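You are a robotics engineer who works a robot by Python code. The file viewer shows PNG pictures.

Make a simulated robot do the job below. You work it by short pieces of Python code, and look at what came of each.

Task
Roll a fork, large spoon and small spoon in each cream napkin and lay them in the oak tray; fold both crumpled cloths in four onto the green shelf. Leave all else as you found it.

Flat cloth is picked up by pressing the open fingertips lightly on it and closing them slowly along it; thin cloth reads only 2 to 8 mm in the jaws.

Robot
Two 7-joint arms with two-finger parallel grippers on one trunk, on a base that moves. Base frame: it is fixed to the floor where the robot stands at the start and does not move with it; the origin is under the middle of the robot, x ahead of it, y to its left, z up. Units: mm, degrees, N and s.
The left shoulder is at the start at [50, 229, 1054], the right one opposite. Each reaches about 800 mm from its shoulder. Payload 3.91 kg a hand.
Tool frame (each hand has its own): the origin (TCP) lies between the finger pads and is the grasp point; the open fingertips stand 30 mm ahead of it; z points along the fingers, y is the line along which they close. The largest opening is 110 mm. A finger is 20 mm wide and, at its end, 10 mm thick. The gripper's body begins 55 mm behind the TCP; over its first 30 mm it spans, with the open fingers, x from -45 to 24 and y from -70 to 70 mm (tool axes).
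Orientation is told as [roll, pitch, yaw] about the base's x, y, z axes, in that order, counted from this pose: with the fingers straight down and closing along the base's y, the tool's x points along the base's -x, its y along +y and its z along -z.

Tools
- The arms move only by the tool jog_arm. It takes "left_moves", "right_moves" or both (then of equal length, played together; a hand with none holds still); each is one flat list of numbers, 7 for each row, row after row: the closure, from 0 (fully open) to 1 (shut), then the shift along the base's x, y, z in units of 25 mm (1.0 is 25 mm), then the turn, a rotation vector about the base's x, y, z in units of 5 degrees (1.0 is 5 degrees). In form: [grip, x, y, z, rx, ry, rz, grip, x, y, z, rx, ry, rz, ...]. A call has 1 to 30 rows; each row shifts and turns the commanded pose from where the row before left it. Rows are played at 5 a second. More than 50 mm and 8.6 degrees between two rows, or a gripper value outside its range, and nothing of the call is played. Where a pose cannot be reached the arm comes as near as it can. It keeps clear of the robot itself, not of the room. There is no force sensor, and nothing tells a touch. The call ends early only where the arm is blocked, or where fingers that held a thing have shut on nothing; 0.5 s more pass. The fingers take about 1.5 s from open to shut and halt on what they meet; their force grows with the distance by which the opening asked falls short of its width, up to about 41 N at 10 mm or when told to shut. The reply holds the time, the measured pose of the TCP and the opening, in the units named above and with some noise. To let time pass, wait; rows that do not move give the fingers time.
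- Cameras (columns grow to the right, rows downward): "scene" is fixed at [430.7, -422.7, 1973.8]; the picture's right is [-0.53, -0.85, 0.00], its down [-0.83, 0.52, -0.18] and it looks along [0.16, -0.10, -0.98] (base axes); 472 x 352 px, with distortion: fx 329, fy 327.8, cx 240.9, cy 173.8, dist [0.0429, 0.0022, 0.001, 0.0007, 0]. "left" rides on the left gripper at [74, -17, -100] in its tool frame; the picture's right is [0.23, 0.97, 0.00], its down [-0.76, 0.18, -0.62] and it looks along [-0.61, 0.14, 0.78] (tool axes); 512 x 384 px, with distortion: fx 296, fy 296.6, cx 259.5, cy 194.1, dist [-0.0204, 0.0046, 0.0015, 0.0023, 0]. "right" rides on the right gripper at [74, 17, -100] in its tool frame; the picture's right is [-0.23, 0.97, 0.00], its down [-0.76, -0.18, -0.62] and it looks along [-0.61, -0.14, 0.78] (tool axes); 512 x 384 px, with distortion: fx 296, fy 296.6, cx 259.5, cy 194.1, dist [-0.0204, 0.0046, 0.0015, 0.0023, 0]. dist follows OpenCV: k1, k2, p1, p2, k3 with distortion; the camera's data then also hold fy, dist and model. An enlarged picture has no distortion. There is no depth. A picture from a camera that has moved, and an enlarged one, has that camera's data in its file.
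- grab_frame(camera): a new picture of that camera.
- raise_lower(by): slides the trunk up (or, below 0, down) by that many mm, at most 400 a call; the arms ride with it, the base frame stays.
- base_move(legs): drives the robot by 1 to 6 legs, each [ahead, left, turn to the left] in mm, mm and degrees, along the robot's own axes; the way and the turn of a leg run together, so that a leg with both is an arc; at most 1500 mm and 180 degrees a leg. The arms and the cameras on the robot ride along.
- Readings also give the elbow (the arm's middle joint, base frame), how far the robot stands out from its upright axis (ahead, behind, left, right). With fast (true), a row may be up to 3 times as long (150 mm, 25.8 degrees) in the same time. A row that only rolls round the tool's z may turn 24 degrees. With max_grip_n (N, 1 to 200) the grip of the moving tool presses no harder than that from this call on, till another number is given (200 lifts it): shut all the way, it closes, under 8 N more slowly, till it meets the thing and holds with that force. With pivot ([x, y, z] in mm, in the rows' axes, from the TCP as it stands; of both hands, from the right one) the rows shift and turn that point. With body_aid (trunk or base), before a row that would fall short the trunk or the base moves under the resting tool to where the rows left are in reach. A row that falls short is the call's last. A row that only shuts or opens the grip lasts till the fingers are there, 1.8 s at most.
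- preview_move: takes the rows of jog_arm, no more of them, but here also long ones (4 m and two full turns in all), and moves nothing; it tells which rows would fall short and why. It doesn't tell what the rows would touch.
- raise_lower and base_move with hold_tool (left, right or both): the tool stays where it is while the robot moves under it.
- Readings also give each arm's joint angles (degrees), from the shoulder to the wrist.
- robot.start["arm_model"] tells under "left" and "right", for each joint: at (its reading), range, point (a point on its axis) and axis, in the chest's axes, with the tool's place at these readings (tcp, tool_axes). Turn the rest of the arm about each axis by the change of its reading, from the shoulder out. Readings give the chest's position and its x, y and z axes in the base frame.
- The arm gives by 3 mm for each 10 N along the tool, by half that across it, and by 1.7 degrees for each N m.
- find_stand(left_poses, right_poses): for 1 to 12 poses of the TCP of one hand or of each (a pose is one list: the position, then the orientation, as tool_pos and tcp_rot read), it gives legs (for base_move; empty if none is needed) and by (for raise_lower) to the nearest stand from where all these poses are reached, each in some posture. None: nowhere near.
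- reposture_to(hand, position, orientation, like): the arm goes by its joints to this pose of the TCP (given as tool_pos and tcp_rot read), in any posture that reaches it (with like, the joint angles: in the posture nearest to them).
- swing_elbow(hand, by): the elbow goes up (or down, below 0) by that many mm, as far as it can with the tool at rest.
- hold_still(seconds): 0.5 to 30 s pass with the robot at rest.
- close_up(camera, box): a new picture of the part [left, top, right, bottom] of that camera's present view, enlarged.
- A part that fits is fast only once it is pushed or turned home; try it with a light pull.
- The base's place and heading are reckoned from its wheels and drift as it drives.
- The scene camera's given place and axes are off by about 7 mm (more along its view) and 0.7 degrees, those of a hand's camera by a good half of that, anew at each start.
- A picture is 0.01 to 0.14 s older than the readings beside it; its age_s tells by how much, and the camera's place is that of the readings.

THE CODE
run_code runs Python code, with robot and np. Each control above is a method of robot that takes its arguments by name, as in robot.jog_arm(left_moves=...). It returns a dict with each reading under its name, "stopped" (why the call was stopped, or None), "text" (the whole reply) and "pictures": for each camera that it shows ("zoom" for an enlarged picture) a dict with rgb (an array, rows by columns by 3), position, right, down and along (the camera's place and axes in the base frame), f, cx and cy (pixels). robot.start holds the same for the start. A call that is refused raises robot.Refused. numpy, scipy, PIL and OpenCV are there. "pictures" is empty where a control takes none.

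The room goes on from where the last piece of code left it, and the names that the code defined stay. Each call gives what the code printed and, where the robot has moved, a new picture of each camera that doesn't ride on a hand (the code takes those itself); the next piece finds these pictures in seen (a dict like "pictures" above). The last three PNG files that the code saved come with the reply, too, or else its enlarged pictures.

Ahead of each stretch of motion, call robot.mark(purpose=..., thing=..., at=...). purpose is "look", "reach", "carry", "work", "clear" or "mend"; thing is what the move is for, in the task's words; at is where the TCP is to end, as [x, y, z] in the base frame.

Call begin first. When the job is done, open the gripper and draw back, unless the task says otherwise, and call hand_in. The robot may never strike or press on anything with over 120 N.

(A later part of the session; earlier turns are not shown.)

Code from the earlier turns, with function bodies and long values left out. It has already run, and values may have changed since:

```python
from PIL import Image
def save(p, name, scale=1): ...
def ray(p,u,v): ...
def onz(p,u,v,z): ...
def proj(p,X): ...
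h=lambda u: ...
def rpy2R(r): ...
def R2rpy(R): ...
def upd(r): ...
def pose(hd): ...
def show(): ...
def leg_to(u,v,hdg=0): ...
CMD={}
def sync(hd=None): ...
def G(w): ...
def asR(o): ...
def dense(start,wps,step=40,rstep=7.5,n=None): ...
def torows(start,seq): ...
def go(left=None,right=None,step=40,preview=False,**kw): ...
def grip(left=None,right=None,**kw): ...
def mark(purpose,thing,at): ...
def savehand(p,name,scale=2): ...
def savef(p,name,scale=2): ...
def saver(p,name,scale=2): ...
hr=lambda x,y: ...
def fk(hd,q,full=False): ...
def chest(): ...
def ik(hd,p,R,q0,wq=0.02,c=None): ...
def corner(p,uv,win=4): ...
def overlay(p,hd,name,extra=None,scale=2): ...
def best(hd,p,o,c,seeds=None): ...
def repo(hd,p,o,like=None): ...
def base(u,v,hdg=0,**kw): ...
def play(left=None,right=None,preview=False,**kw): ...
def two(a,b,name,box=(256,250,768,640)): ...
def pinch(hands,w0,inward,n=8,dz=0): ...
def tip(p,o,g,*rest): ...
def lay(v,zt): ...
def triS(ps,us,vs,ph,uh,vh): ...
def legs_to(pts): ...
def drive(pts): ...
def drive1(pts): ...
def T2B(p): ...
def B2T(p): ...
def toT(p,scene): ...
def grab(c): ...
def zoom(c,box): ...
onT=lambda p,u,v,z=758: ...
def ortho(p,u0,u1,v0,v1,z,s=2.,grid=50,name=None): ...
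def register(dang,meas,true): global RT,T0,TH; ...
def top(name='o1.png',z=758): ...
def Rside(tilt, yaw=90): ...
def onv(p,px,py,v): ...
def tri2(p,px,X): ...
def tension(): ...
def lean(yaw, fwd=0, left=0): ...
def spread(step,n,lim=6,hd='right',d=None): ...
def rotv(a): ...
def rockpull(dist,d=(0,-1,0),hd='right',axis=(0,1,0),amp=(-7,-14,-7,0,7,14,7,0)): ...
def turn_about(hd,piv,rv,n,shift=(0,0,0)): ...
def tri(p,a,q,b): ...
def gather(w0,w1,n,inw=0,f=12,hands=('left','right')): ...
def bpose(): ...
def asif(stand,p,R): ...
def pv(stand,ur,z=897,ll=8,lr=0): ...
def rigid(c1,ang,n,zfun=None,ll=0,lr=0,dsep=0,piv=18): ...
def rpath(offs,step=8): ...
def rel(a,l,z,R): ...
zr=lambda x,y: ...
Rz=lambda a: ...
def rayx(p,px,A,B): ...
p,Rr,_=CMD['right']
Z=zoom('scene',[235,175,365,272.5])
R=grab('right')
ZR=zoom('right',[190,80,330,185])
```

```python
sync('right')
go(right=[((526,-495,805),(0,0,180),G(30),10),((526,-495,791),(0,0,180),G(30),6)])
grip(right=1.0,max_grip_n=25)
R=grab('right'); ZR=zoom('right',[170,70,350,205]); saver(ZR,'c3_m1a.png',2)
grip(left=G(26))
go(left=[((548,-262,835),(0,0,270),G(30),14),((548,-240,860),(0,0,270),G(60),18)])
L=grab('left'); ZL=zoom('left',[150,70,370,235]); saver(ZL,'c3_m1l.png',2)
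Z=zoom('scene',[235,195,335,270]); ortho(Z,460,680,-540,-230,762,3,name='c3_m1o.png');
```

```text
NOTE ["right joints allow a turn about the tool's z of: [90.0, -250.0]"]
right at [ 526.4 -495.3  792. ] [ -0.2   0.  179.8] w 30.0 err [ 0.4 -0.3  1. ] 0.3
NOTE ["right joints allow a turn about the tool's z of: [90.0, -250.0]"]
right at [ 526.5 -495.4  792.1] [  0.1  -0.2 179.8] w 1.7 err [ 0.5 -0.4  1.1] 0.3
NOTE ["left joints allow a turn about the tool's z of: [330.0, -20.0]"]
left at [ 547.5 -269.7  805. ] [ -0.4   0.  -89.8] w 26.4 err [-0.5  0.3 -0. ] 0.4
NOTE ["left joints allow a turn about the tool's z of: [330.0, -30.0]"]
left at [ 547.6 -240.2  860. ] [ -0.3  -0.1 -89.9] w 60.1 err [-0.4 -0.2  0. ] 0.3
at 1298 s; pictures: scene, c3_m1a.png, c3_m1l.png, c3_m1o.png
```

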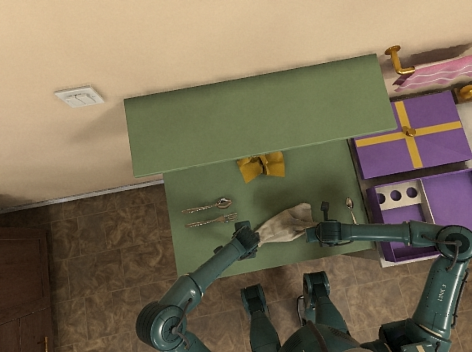

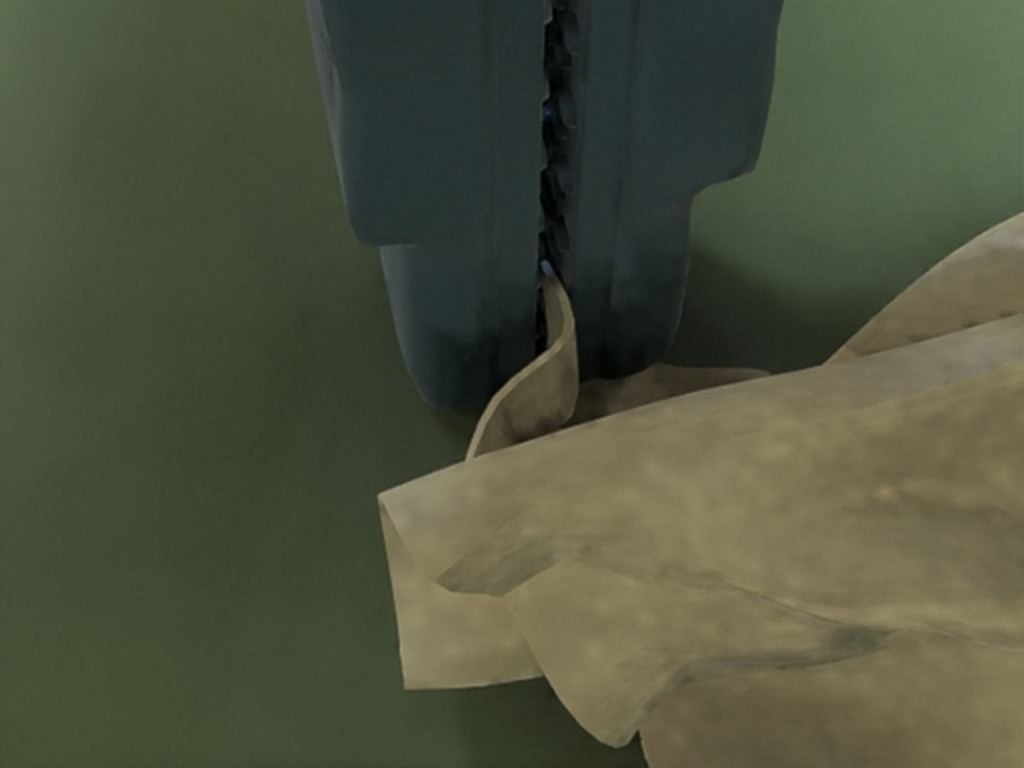

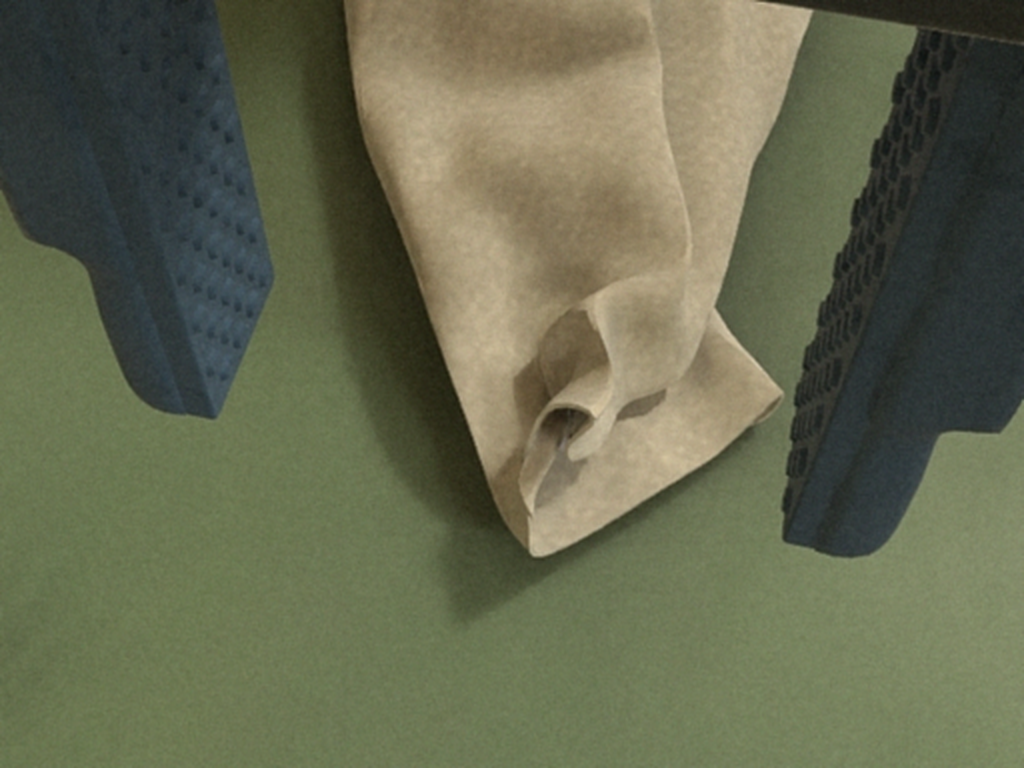

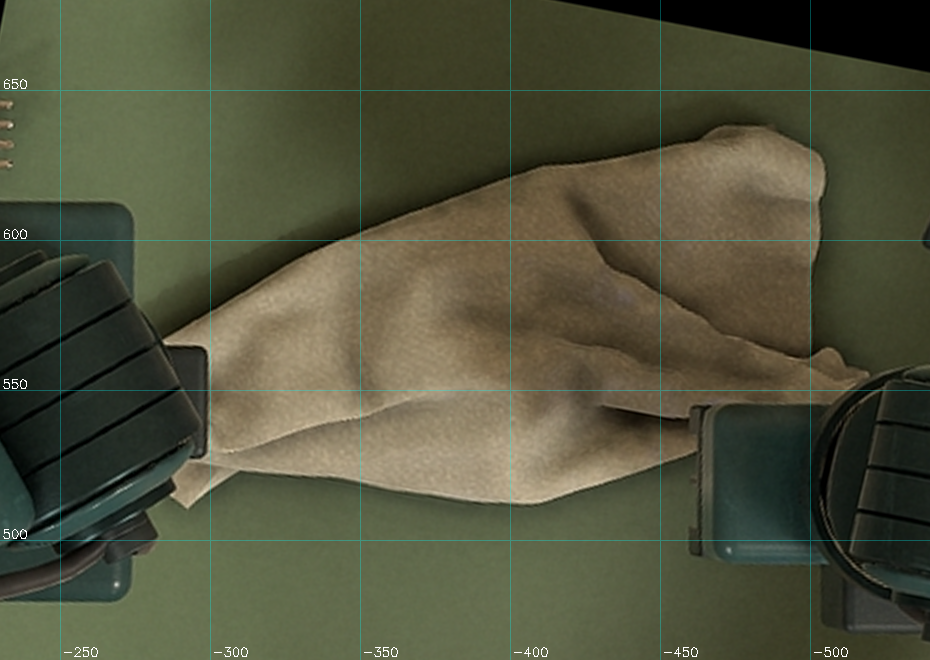

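```python
for q in [(585,305),(610,370),(570,455),(690,270),(535,555)]: print(q,[onT(ZL,*hr(*q),z).round() for z in (765,775,785)])
ZLa=ZL
go(left=[((546,-272,830),(0,0,270),G(34),14)])
L=grab('left'); ZL=zoom('left',[190,80,330,185]); saver(ZL,'c3_m2l.png',2)
```

```text
(585, 305) [array([ 548., -295.,  765.]), array([ 547., -289.,  775.]), array([ 546., -282.,  785.])]
(610, 370) [array([ 542., -284.,  765.]), array([ 541., -278.,  775.]), array([ 540., -272.,  785.])]
(570, 455) [array([ 545., -267.,  765.]), array([ 544., -262.,  775.]), array([ 543., -257.,  785.])]
(690, 270) [array([ 532., -307.,  765.]), array([ 532., -300.,  775.]), array([ 532., -292.,  785.])]
(535, 555) [array([ 547., -249.,  765.]), array([ 546., -245.,  775.]), array([ 545., -241.,  785.])]
NOTE ["left joints allow a turn about the tool's z of: [330.0, -20.0]"]
left at [ 545.4 -272.   830.2] [ -0.3   0.  -89.9] w 36.0 err [-0.6  0.   0.2] 0.3
at 1299 s; pictures: scene, c3_m2l.png
```

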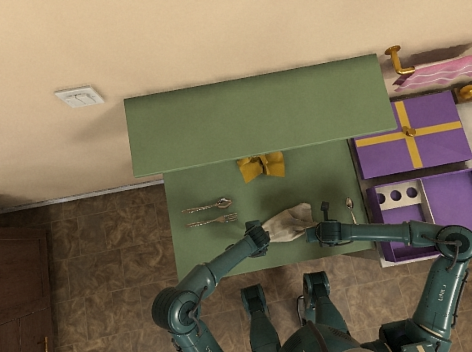

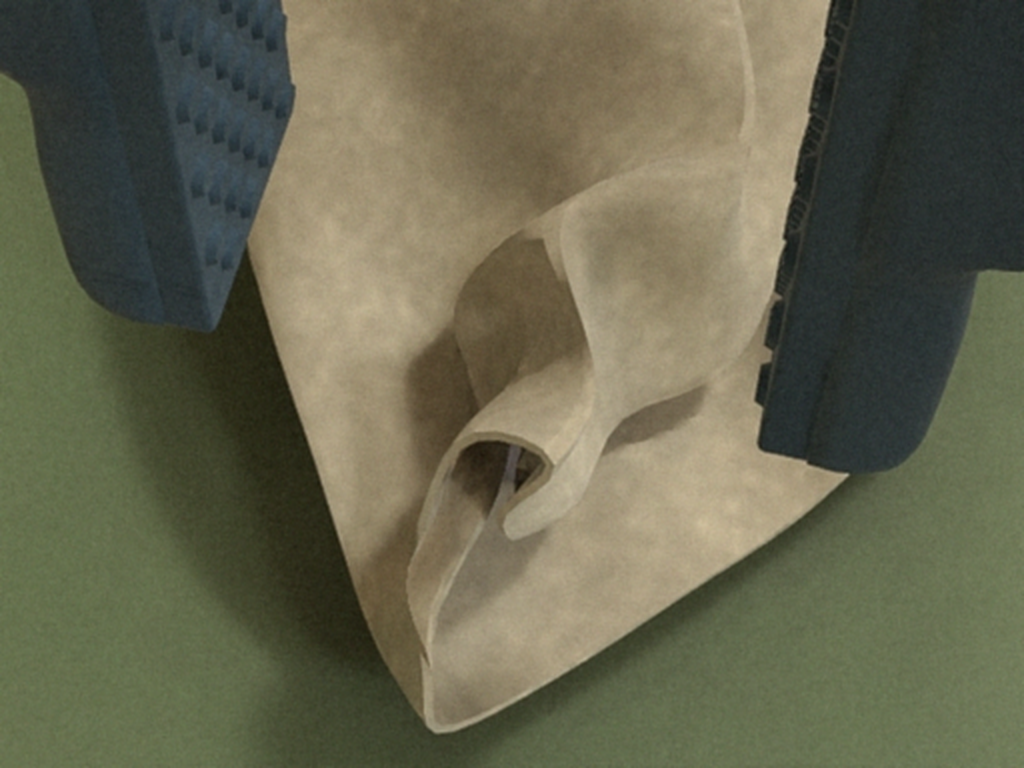

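```python
for a,b in [((585,305),(535,232)),((592,418),(552,468)),((570,457),(510,535)),((690,270),(745,160)),((535,555),(438,730))]:
    print(tri(ZLa,hr(*a),ZL,hr(*b)))
```

```text
(array([ 546., -278.,  791.]), np.float64(0.1))
(array([ 541., -263.,  786.]), np.float64(0.4))
(array([ 544., -261.,  775.]), np.float64(0.2))
(array([ 532., -288.,  791.]), np.float64(0.2))
(array([ 546., -249.,  767.]), np.float64(0.1))
at 1299 s; pictures: none, as the robot has not moved
```

```python
go(left=[((541,-272,807),(0,0,270),G(30),7)])
grip(left=1.0,max_grip_n=25)
go(left=[((541,-274,830),(0,0,265),1.0,10),((540,-295,920),(0,0,240),1.0,20),((535,-300,1000),(0,0,215),1.0,20)],
   right=[((520,-497,815),(0,0,180),1.0,10),((525,-515,915),(0,0,175),1.0,20),((535,-520,1000),(0,0,165),1.0,20)])
spread(6,8,lim=1.5)
L=grab('left'); R=grab('right'); two(L,R,'c3_m3.png',box=(0,200,720,768))
Z=zoom('scene',[235,185,365,282.5]); save(Z,'c3_m3z.png',2)
```

```text
NOTE ["left joints allow a turn about the tool's z of: [330.0, -20.0]"]
left at [ 540.8 -272.2  807.4] [ -0.3   0.1 -89.8] w 30.0 err [-0.2 -0.2  0.4] 0.4
NOTE ["left joints allow a turn about the tool's z of: [330.0, -20.0]"]
left at [ 540.4 -272.   807.4] [ -0.3   0.1 -89.9] w 2.0 err [-0.6  0.   0.4] 0.3
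NOTE ["left joints allow a turn about the tool's z of: [280.0, -90.0]", "right joints allow a turn about the tool's z of: [110.0, -260.0]"]
left at [ 534.7 -300.1 1000.5] [  -0.3   -0.2 -144.8] w 2.0 err [-0.3 -0.1  0.5] 0.4
right at [ 534.8 -520.9 1000.2] [ -0.2   0.1 165. ] w 1.7 err [-0.2 -0.9  0.2] 0.2
sep 227.0 tension mm -0.6 w 2.0 1.7
sep 232.0 tension mm -0.4 w 2.0 1.7
sep 238.0 tension mm -0.1 w 2.0 1.7
sep 244.0 tension mm -0.0 w 2.0 1.7
sep 251.0 tension mm -0.6 w 2.0 1.7
sep 256.0 tension mm 0.1 w 2.0 1.7
sep 261.0 tension mm 1.2 w 2.0 1.7
sep 265.0 tension mm 2.7 w 2.0 1.7
at 1312 s; pictures: scene, c3_m3.png, c3_m3z.png
```

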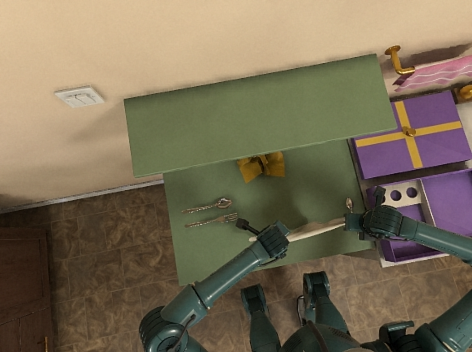

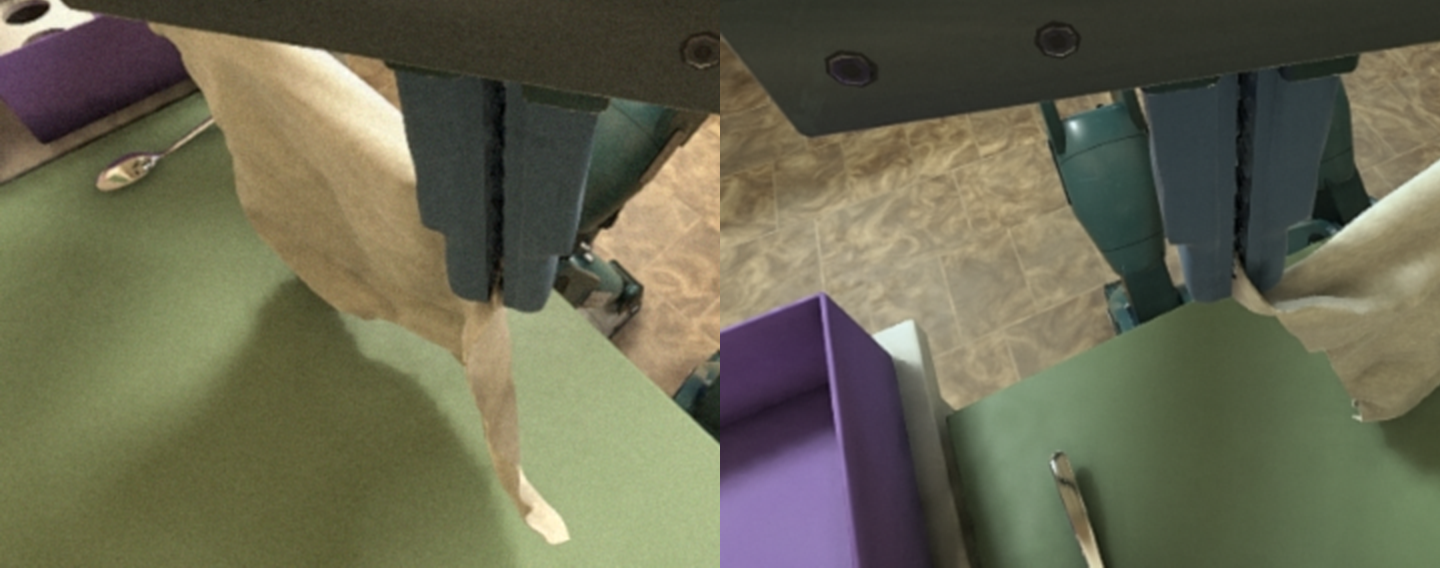

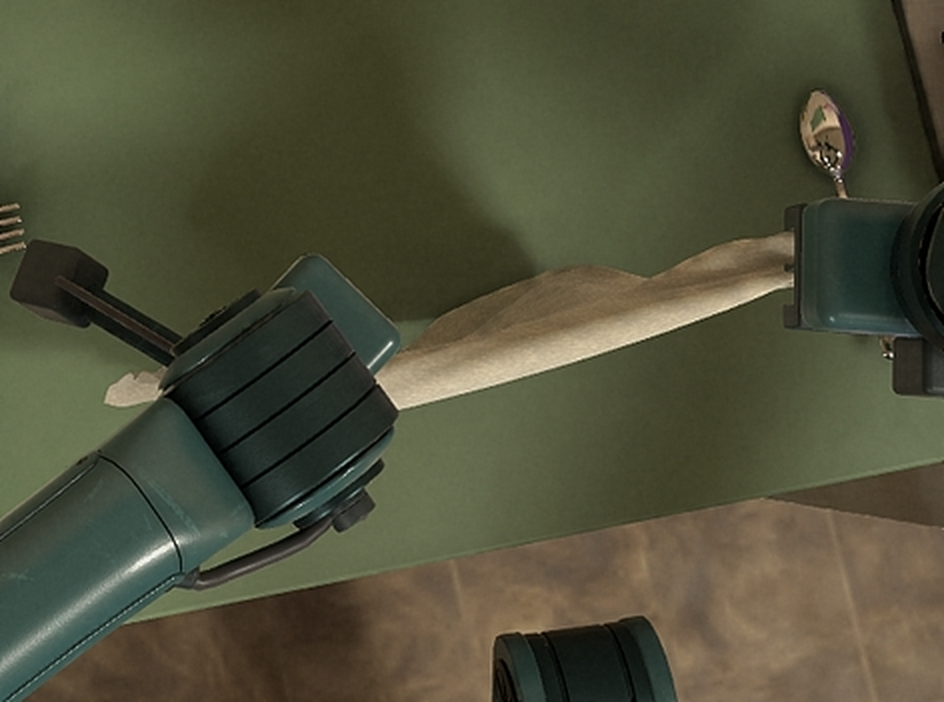

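```python
p,R_,g=CMD['right']; CMD_r=p.copy()
c0=(CMD['left'][0]+CMD['right'][0])/2; print(c0)
Lq,Rq=rigid((495,-432,1010),0,4,dsep=-8); play(left=Lq,right=Rq)
c0=(CMD['left'][0]+CMD['right'][0])/2
play(**rpath([np.array(w)-c0 for w in [(505,-432,960),(575,-432,875),(660,-432,806)]],18))
Z=zoom('scene',[225,175,365,280]); ortho(Z,430,750,-640,-210,762,2.5,name='c3_m4o.png')
L=grab('left'); saver(L,'c3_m4l.png',2)
```

```text
[ 535. -434. 1000.]
NOTE ["left joints allow a turn about the tool's z of: [290.0, -100.0]", "right joints allow a turn about the tool's z of: [110.0, -260.0]"]
left at [ 495.9 -302.4 1009.6] [   0.    -0.1 -145. ] w 2.0 err [ 0.9 -0.4 -0.4] 0.1
right at [ 495.1 -562.  1010. ] [ -0.4   0.  165. ] w 1.7 err [ 0.1  0.  -0. ] 0.4
NOTE ["left joints allow a turn about the tool's z of: [260.0, -90.0]", "right joints allow a turn about the tool's z of: [120.0, -230.0]"]
left at [ 659.5 -302.7  806.7] [  -0.1   -0.2 -145. ] w 2.0 err [-0.5 -0.7  0.7] 0.2
right at [ 659.1 -562.   806.1] [ -0.2   0.  165.2] w 1.7 err [-0.9 -0.   0.1] 0.3
at 1317 s; pictures: scene, c3_m4o.png, c3_m4l.png
```

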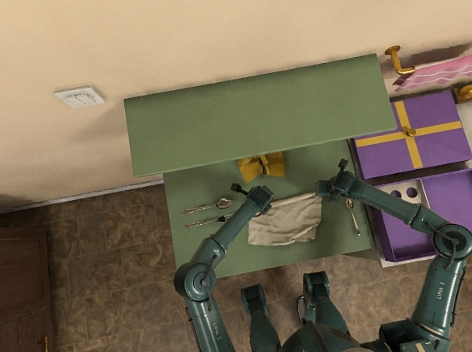

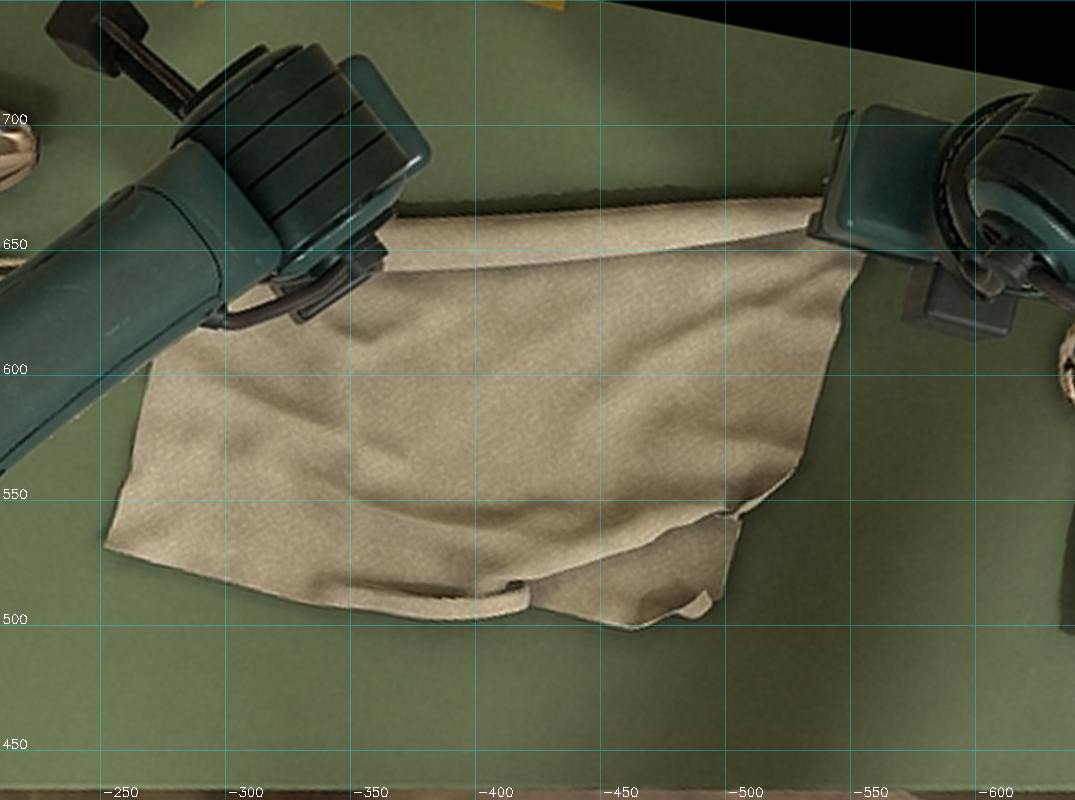

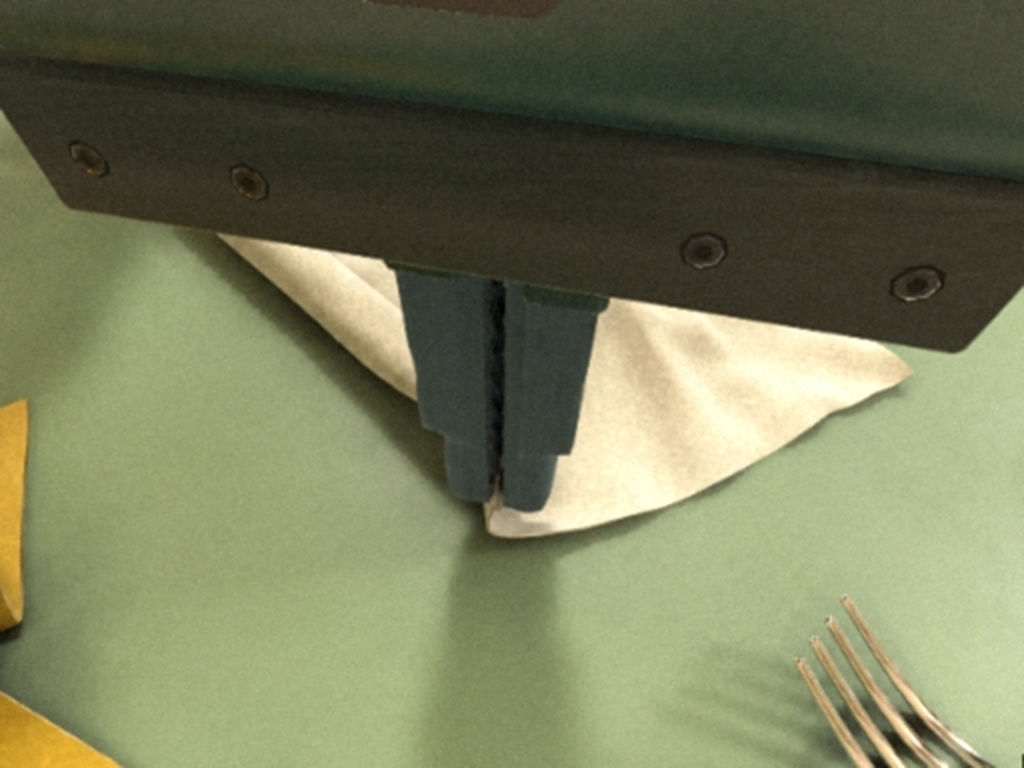

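```python
grip(left=G(30))
go(left=[((662,-298,830),(0,0,215),G(60),12)])
L=grab('left'); ZL=zoom('left',[190,80,330,185]); saver(ZL,'c3_m5l.png',2)
Z=zoom('scene',[245,185,285,215]); save(Z,'c3_m5z.png',2)
```

```text
NOTE ["left joints allow a turn about the tool's z of: [260.0, -90.0]"]
left at [ 659.7 -301.8  806.7] [  -0.4    0.2 -145. ] w 30.0 err [-0.3  0.2  0.7] 0.4
NOTE ["left joints allow a turn about the tool's z of: [260.0, -90.0]"]
left at [ 662.2 -297.7  829.9] [  -0.4    0.2 -145. ] w 60.4 err [ 0.2  0.3 -0.1] 0.4
at 1319 s; pictures: scene, c3_m5l.png, c3_m5z.png
```

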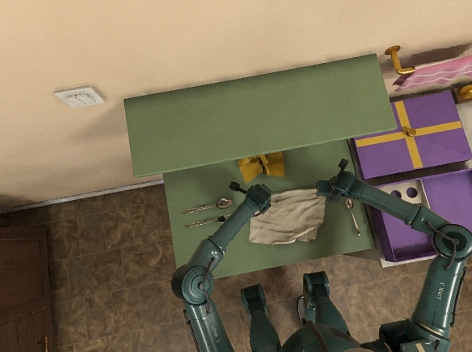

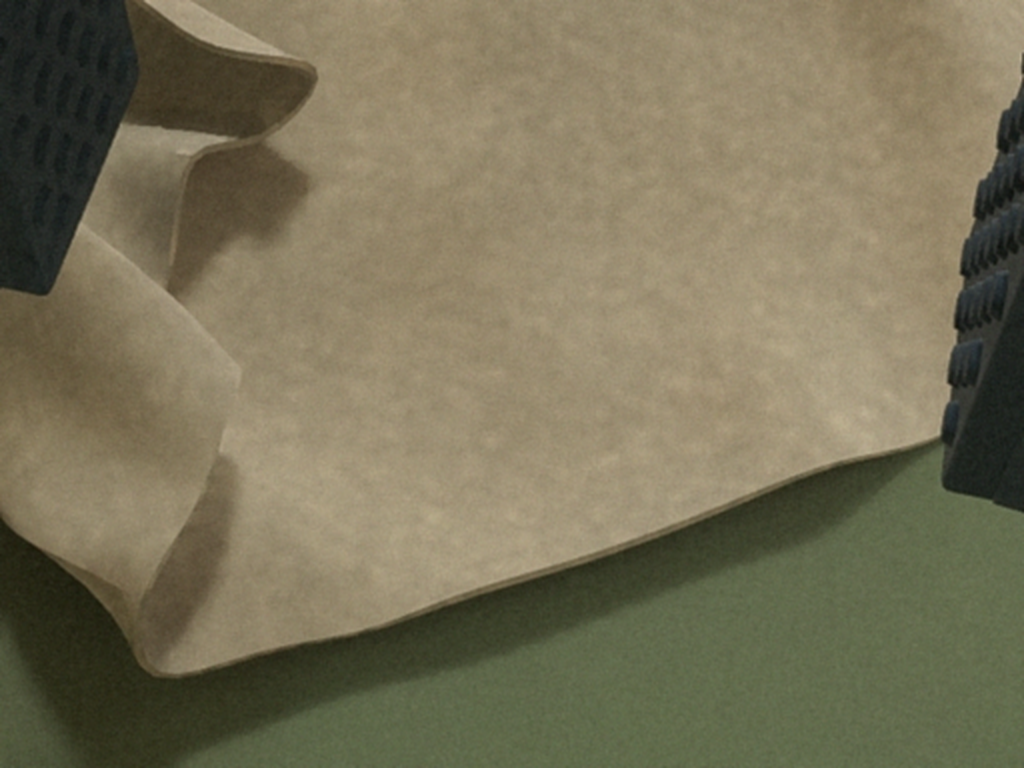

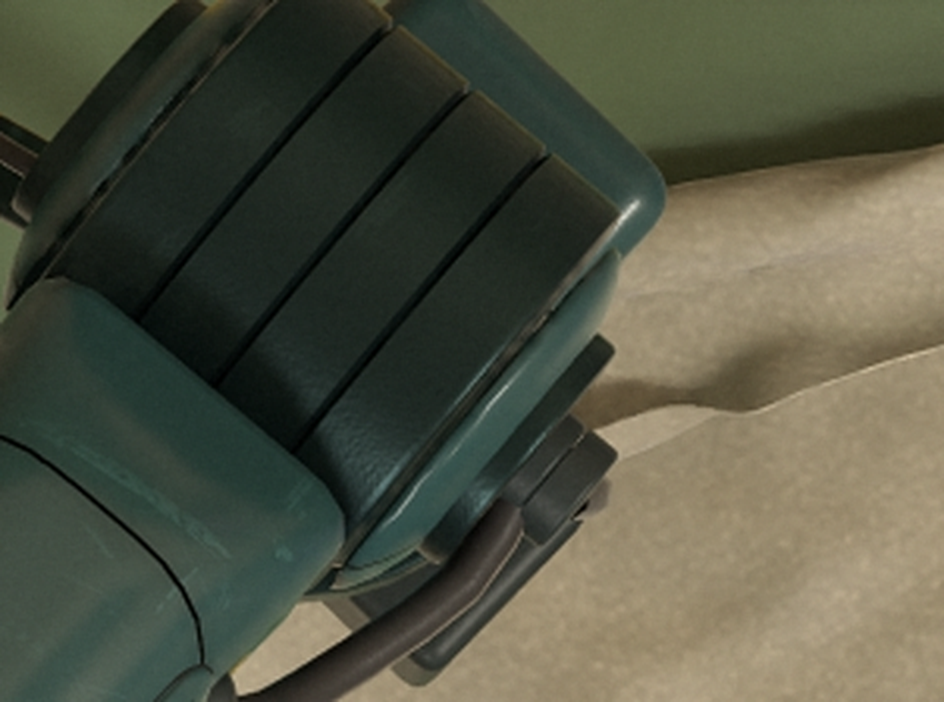

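```python
for q in [(315,70),(190,155),(238,375),(160,675)]: print(q,[onT(ZL,*hr(*q),z).round() for z in (765,775)])
ZLa=ZL
go(left=[((645,-315,832),(0,0,255),G(56),12)])
L=grab('left'); ZL=zoom('left',[180,60,340,200]); saver(ZL,'c3_m6l.png',2); print(ZL['rgb'].shape)
```

```text
(315, 70) [array([ 651., -338.,  765.]), array([ 654., -332.,  775.])]
(190, 155) [array([ 665., -338.,  765.]), array([ 668., -332.,  775.])]
(238, 375) [array([ 675., -318.,  765.]), array([ 677., -313.,  775.])]
(160, 675) [array([ 695., -302.,  765.]), array([ 696., -298.,  775.])]
NOTE ["left joints allow a turn about the tool's z of: [300.0, -50.0]"]
left at [ 644.2 -314.6  832.2] [  -0.2    0.2 -105.1] w 57.4 err [-0.8  0.4  0.2] 0.3
(384, 512, 3)
at 1322 s; pictures: scene, c3_m6l.png
```

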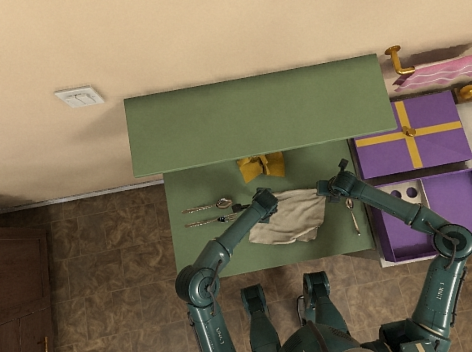

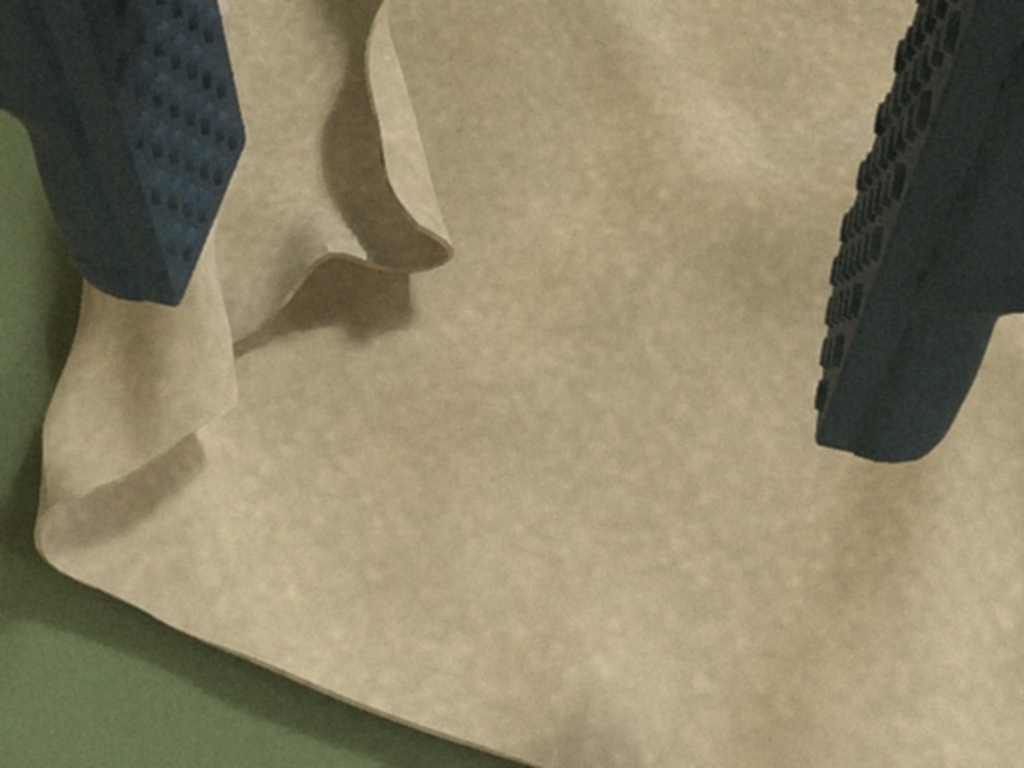

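```python
c,e=tri(ZLa,hr(315,70),ZL,hr(452,255)); print(c,e); print(tri(ZLa,hr(190,155),ZL,hr(325,258)))
mark('mend','second cream napkin',c+[2,-6,22])
zt=max(c[2]-9,764.5)+29.5; print(zt)
go(left=[((c[0]+3,c[1]-6,820),(0,0,258),G(24),12),((c[0]+3,c[1]-7,zt),(0,0,258),G(22),6)])
L=grab('left'); ZL2=zoom('left',[190,100,330,205]); saver(ZL2,'c3_m7a.png',2)
grip(left=1.0,max_grip_n=25)
go(left=[((c[0]+8,c[1]+5,840),(0,0,255),1.0,12),((620,-310,930),(0,0,235),1.0,22),((560,-312,1020),(0,0,215),1.0,22)],
   right=[((655,-560,835),(0,0,165),1.0,12),((620,-550,930),(0,0,160),1.0,22),((560,-548,1020),(0,0,150),1.0,22)])
spread(5,6,lim=1.5)
L=grab('left'); R=grab('right'); two(L,R,'c3_m7.png',box=(0,200,720,768))
Z=zoom('scene',[235,185,365,282.5]); save(Z,'c3_m7z.png',2)
```

```text
[ 651. -337.  766.] 0.9
(array([ 666., -336.,  768.]), np.float64(1.0))
794.0
NOTE ["left joints allow a turn about the tool's z of: [300.0, -50.0]"]
left at [ 653.6 -343.4  794.9] [  -0.3    0.1 -102.1] w 22.4 err [-0.4  0.6  0.9] 0.3
NOTE ["left joints allow a turn about the tool's z of: [300.0, -50.0]"]
left at [ 653.5 -343.6  794.9] [  -0.3    0.1 -102.1] w 1.7 err [-0.5  0.4  0.9] 0.3
NOTE ["left joints allow a turn about the tool's z of: [280.0, -100.0]", "right joints allow a turn about the tool's z of: [100.0, -270.0]"]
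left at [ 559.5 -312.2 1021.2] [   0.     0.1 -145. ] w 1.3 err [-0.5 -0.2  1.2] 0.1
right at [ 559.4 -547.5 1020.7] [ -0.2  -0.2 149.8] w 1.7 err [-0.6  0.5  0.7] 0.3
sep 239.0 tension mm 2.3 w 1.3 1.7
at 1330 s; pictures: scene, c3_m7a.png, c3_m7.png, c3_m7z.png
```

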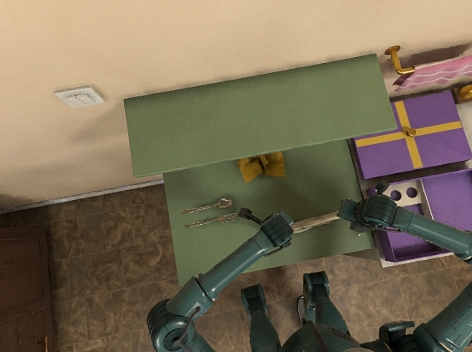

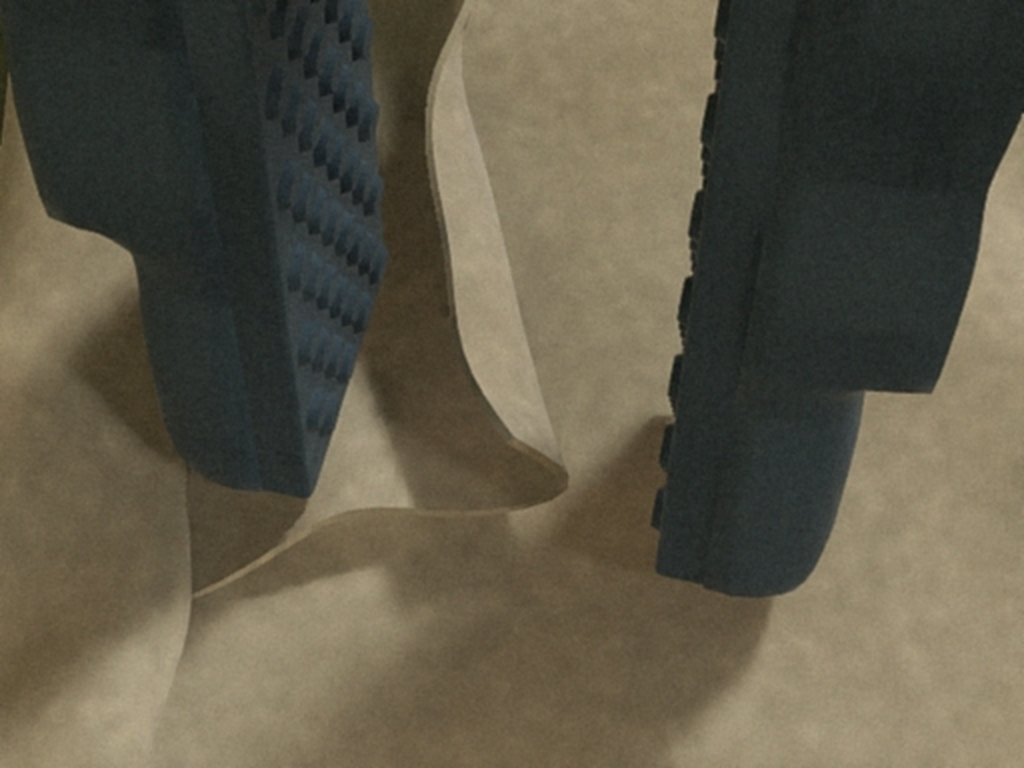

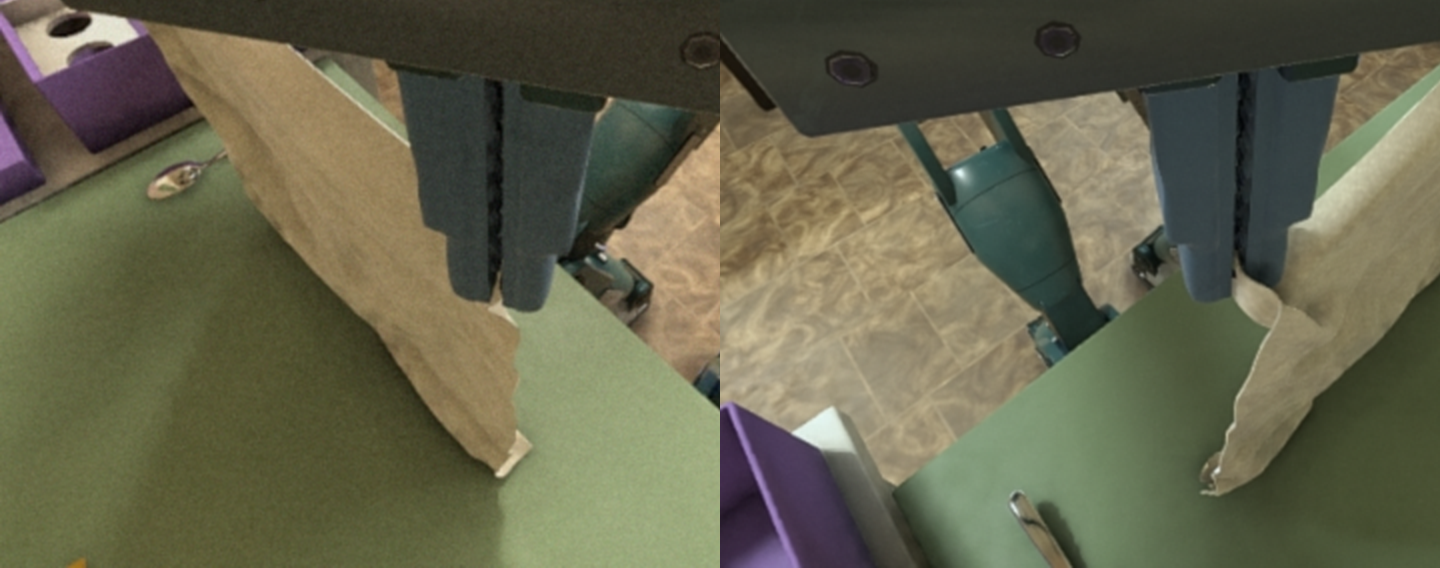

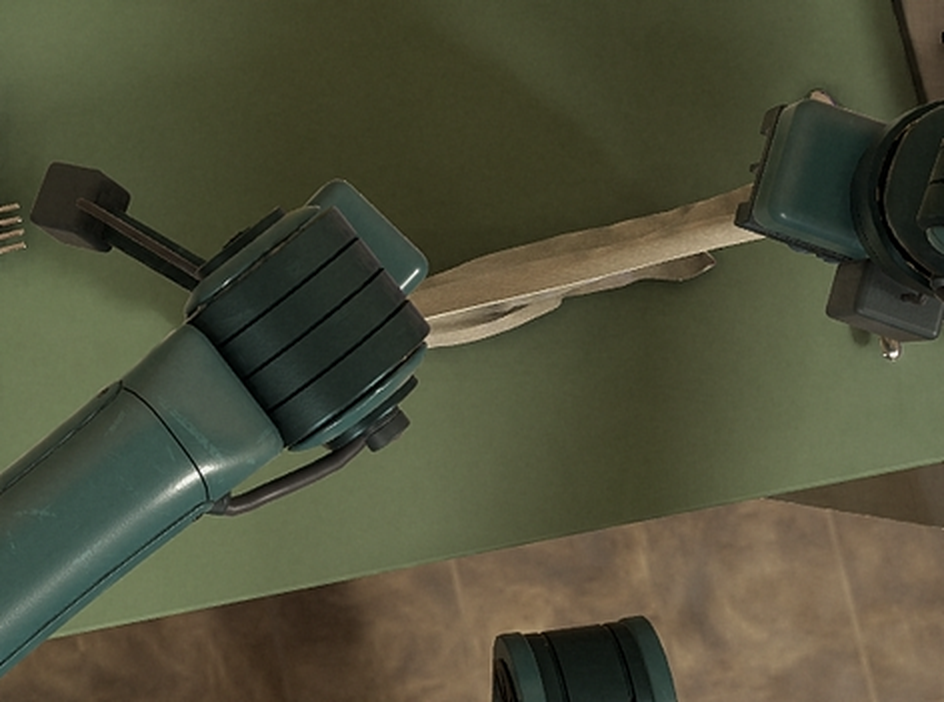

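```python
mark('mend','second cream napkin',(716,-310,794))
def lay(path,vl,vr,yl,yr,step=25):
    go(left=[tip((u,vl,z),lean(yl,f,0),1.0,step) for u,z,f in path],right=[tip((u,vr,z),lean(yr,f,0),1.0,step) for u,z,f in path])
print(CMD['left'][0],CMD['right'][0])
lay([(500,1045,0),(420,1045,0),(425,985,0)],-312,-549,215,150,22)
L=grab('left'); R=grab('right'); two(L,R,'c3_m8.png',box=(0,200,720,768))
```

```text
[ 560. -312. 1020.] [ 560. -553. 1020.]
NOTE ["left joints allow a turn about the tool's z of: [310.0, -90.0]", "right joints allow a turn about the tool's z of: [80.0, -290.0]"]
left at [ 424.1 -312.2 1016.6] [   0.    -0.1 -144.9] w 1.3 err [-0.9 -0.2  1.6] 0.1
right at [ 424.1 -548.9 1016. ] [ -0.2  -0.3 149.9] w 1.7 err [-0.9  0.1  1. ] 0.4
at 1332 s; pictures: scene, c3_m8.png
```

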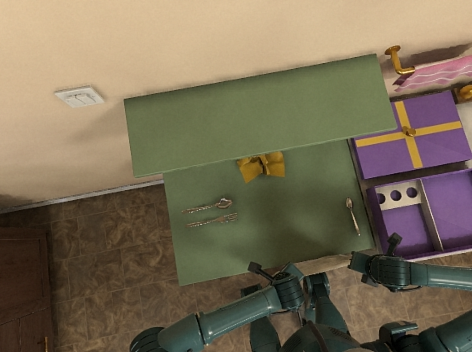

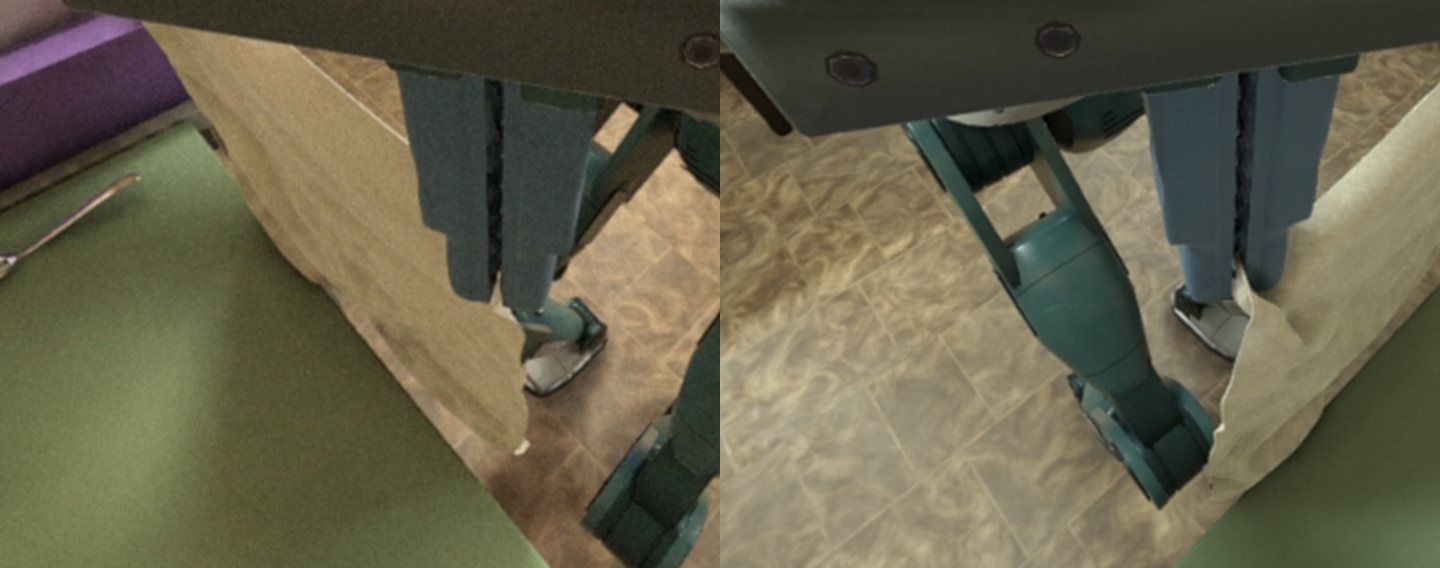

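```python
lay([(428,945,0),(520,900,3),(620,840,8),(690,790,13),(718,768,15)],-312,-549,215,150,22)
Z=zoom('scene',[225,165,365,270]); ortho(Z,430,770,-640,-210,762,2.5,name='c3_m9o.png');
```

```text
NOTE ["left joints allow a turn about the tool's z of: [260.0, -80.0]", "right joints allow a turn about the tool's z of: [90.0, -250.0]"]
left at [ 709.1 -312.7  798.9] [   8.7   12.1 -143.9] w 1.3 err [-1.2 -0.7  1.9] 0.2
right at [ 709.8 -548.4  798.4] [ -7.6  12.6 149.3] w 1.7 err [-0.4  0.6  1.4] 0.4
at 1338 s; pictures: scene, c3_m9o.png
```

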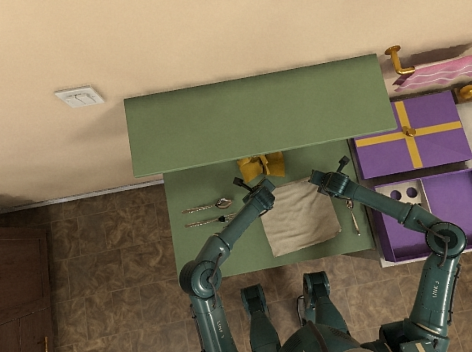

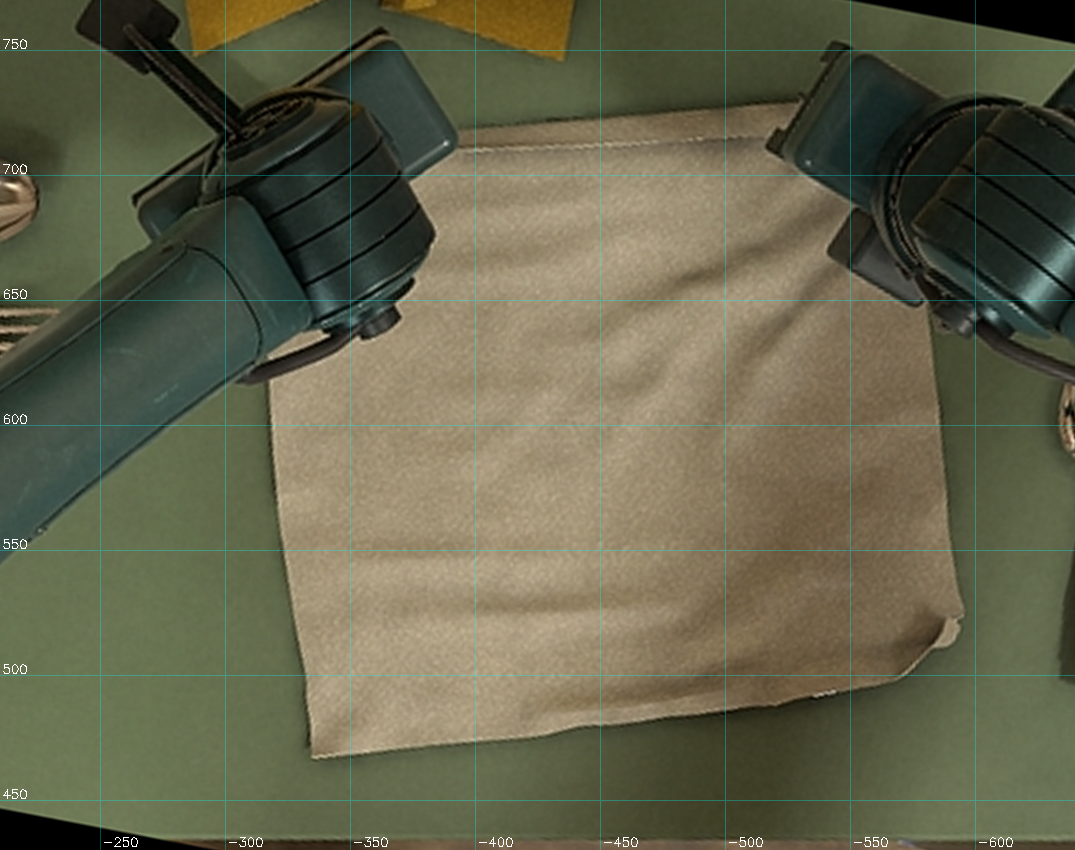

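```python
grip(left=G(22),right=G(22))
mark('reach','large spoon',(690,-125,790))
go(left=[((708,-308,830),lean(218,12,0),G(24),14),((690,-200,860),(0,0,255),G(26),30),((688,-120,825),(0,0,270),G(26),25)],
   right=[((706,-553,830),lean(152,12,0),G(24),14),((620,-620,880),(0,0,170),G(24),30),((552,-643,835),(0,0,180),G(24),25)])
L=grab('left'); R=grab('right'); two(L,R,'c3_n1.png',box=(150,200,870,768))
Z=zoom('scene',[225,165,365,270]); ortho(Z,430,770,-640,-210,762,2.5,name='c3_n1o.png');
a=ortho(L,640,740,-240,-60,768,5,grid=10); b=ortho(R,500,600,-700,-590,764,5,grid=10); Image.fromarray(np.hstack([a,b])).save('c3_n1h.png')
```

```text
NOTE ["left joints allow a turn about the tool's z of: [260.0, -80.0]", "right joints allow a turn about the tool's z of: [90.0, -250.0]"]
left at [ 709.6 -310.7  797.9] [   8.4   12.5 -144. ] w 22.4 err [-0.7  1.3  0.9] 0.4
right at [ 710.  -551.   797.7] [ -7.8  12.8 149.2] w 21.4 err [-0.2 -2.   0.7] 0.2
NOTE ["left joints allow a turn about the tool's z of: [290.0, -60.0]", "right joints allow a turn about the tool's z of: [120.0, -220.0]"]
left at [ 686.8 -120.2  825.7] [ -0.2  -0.1 -89.8] w 25.4 err [-1.2 -0.2  0.7] 0.3
right at [ 552.  -643.9  835.1] [  0.    0.  179.8] w 24.8 err [-0.  -0.9  0.1] 0.2
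at 1343 s; pictures: scene, c3_n1.png, c3_n1o.png, c3_n1h.png
```

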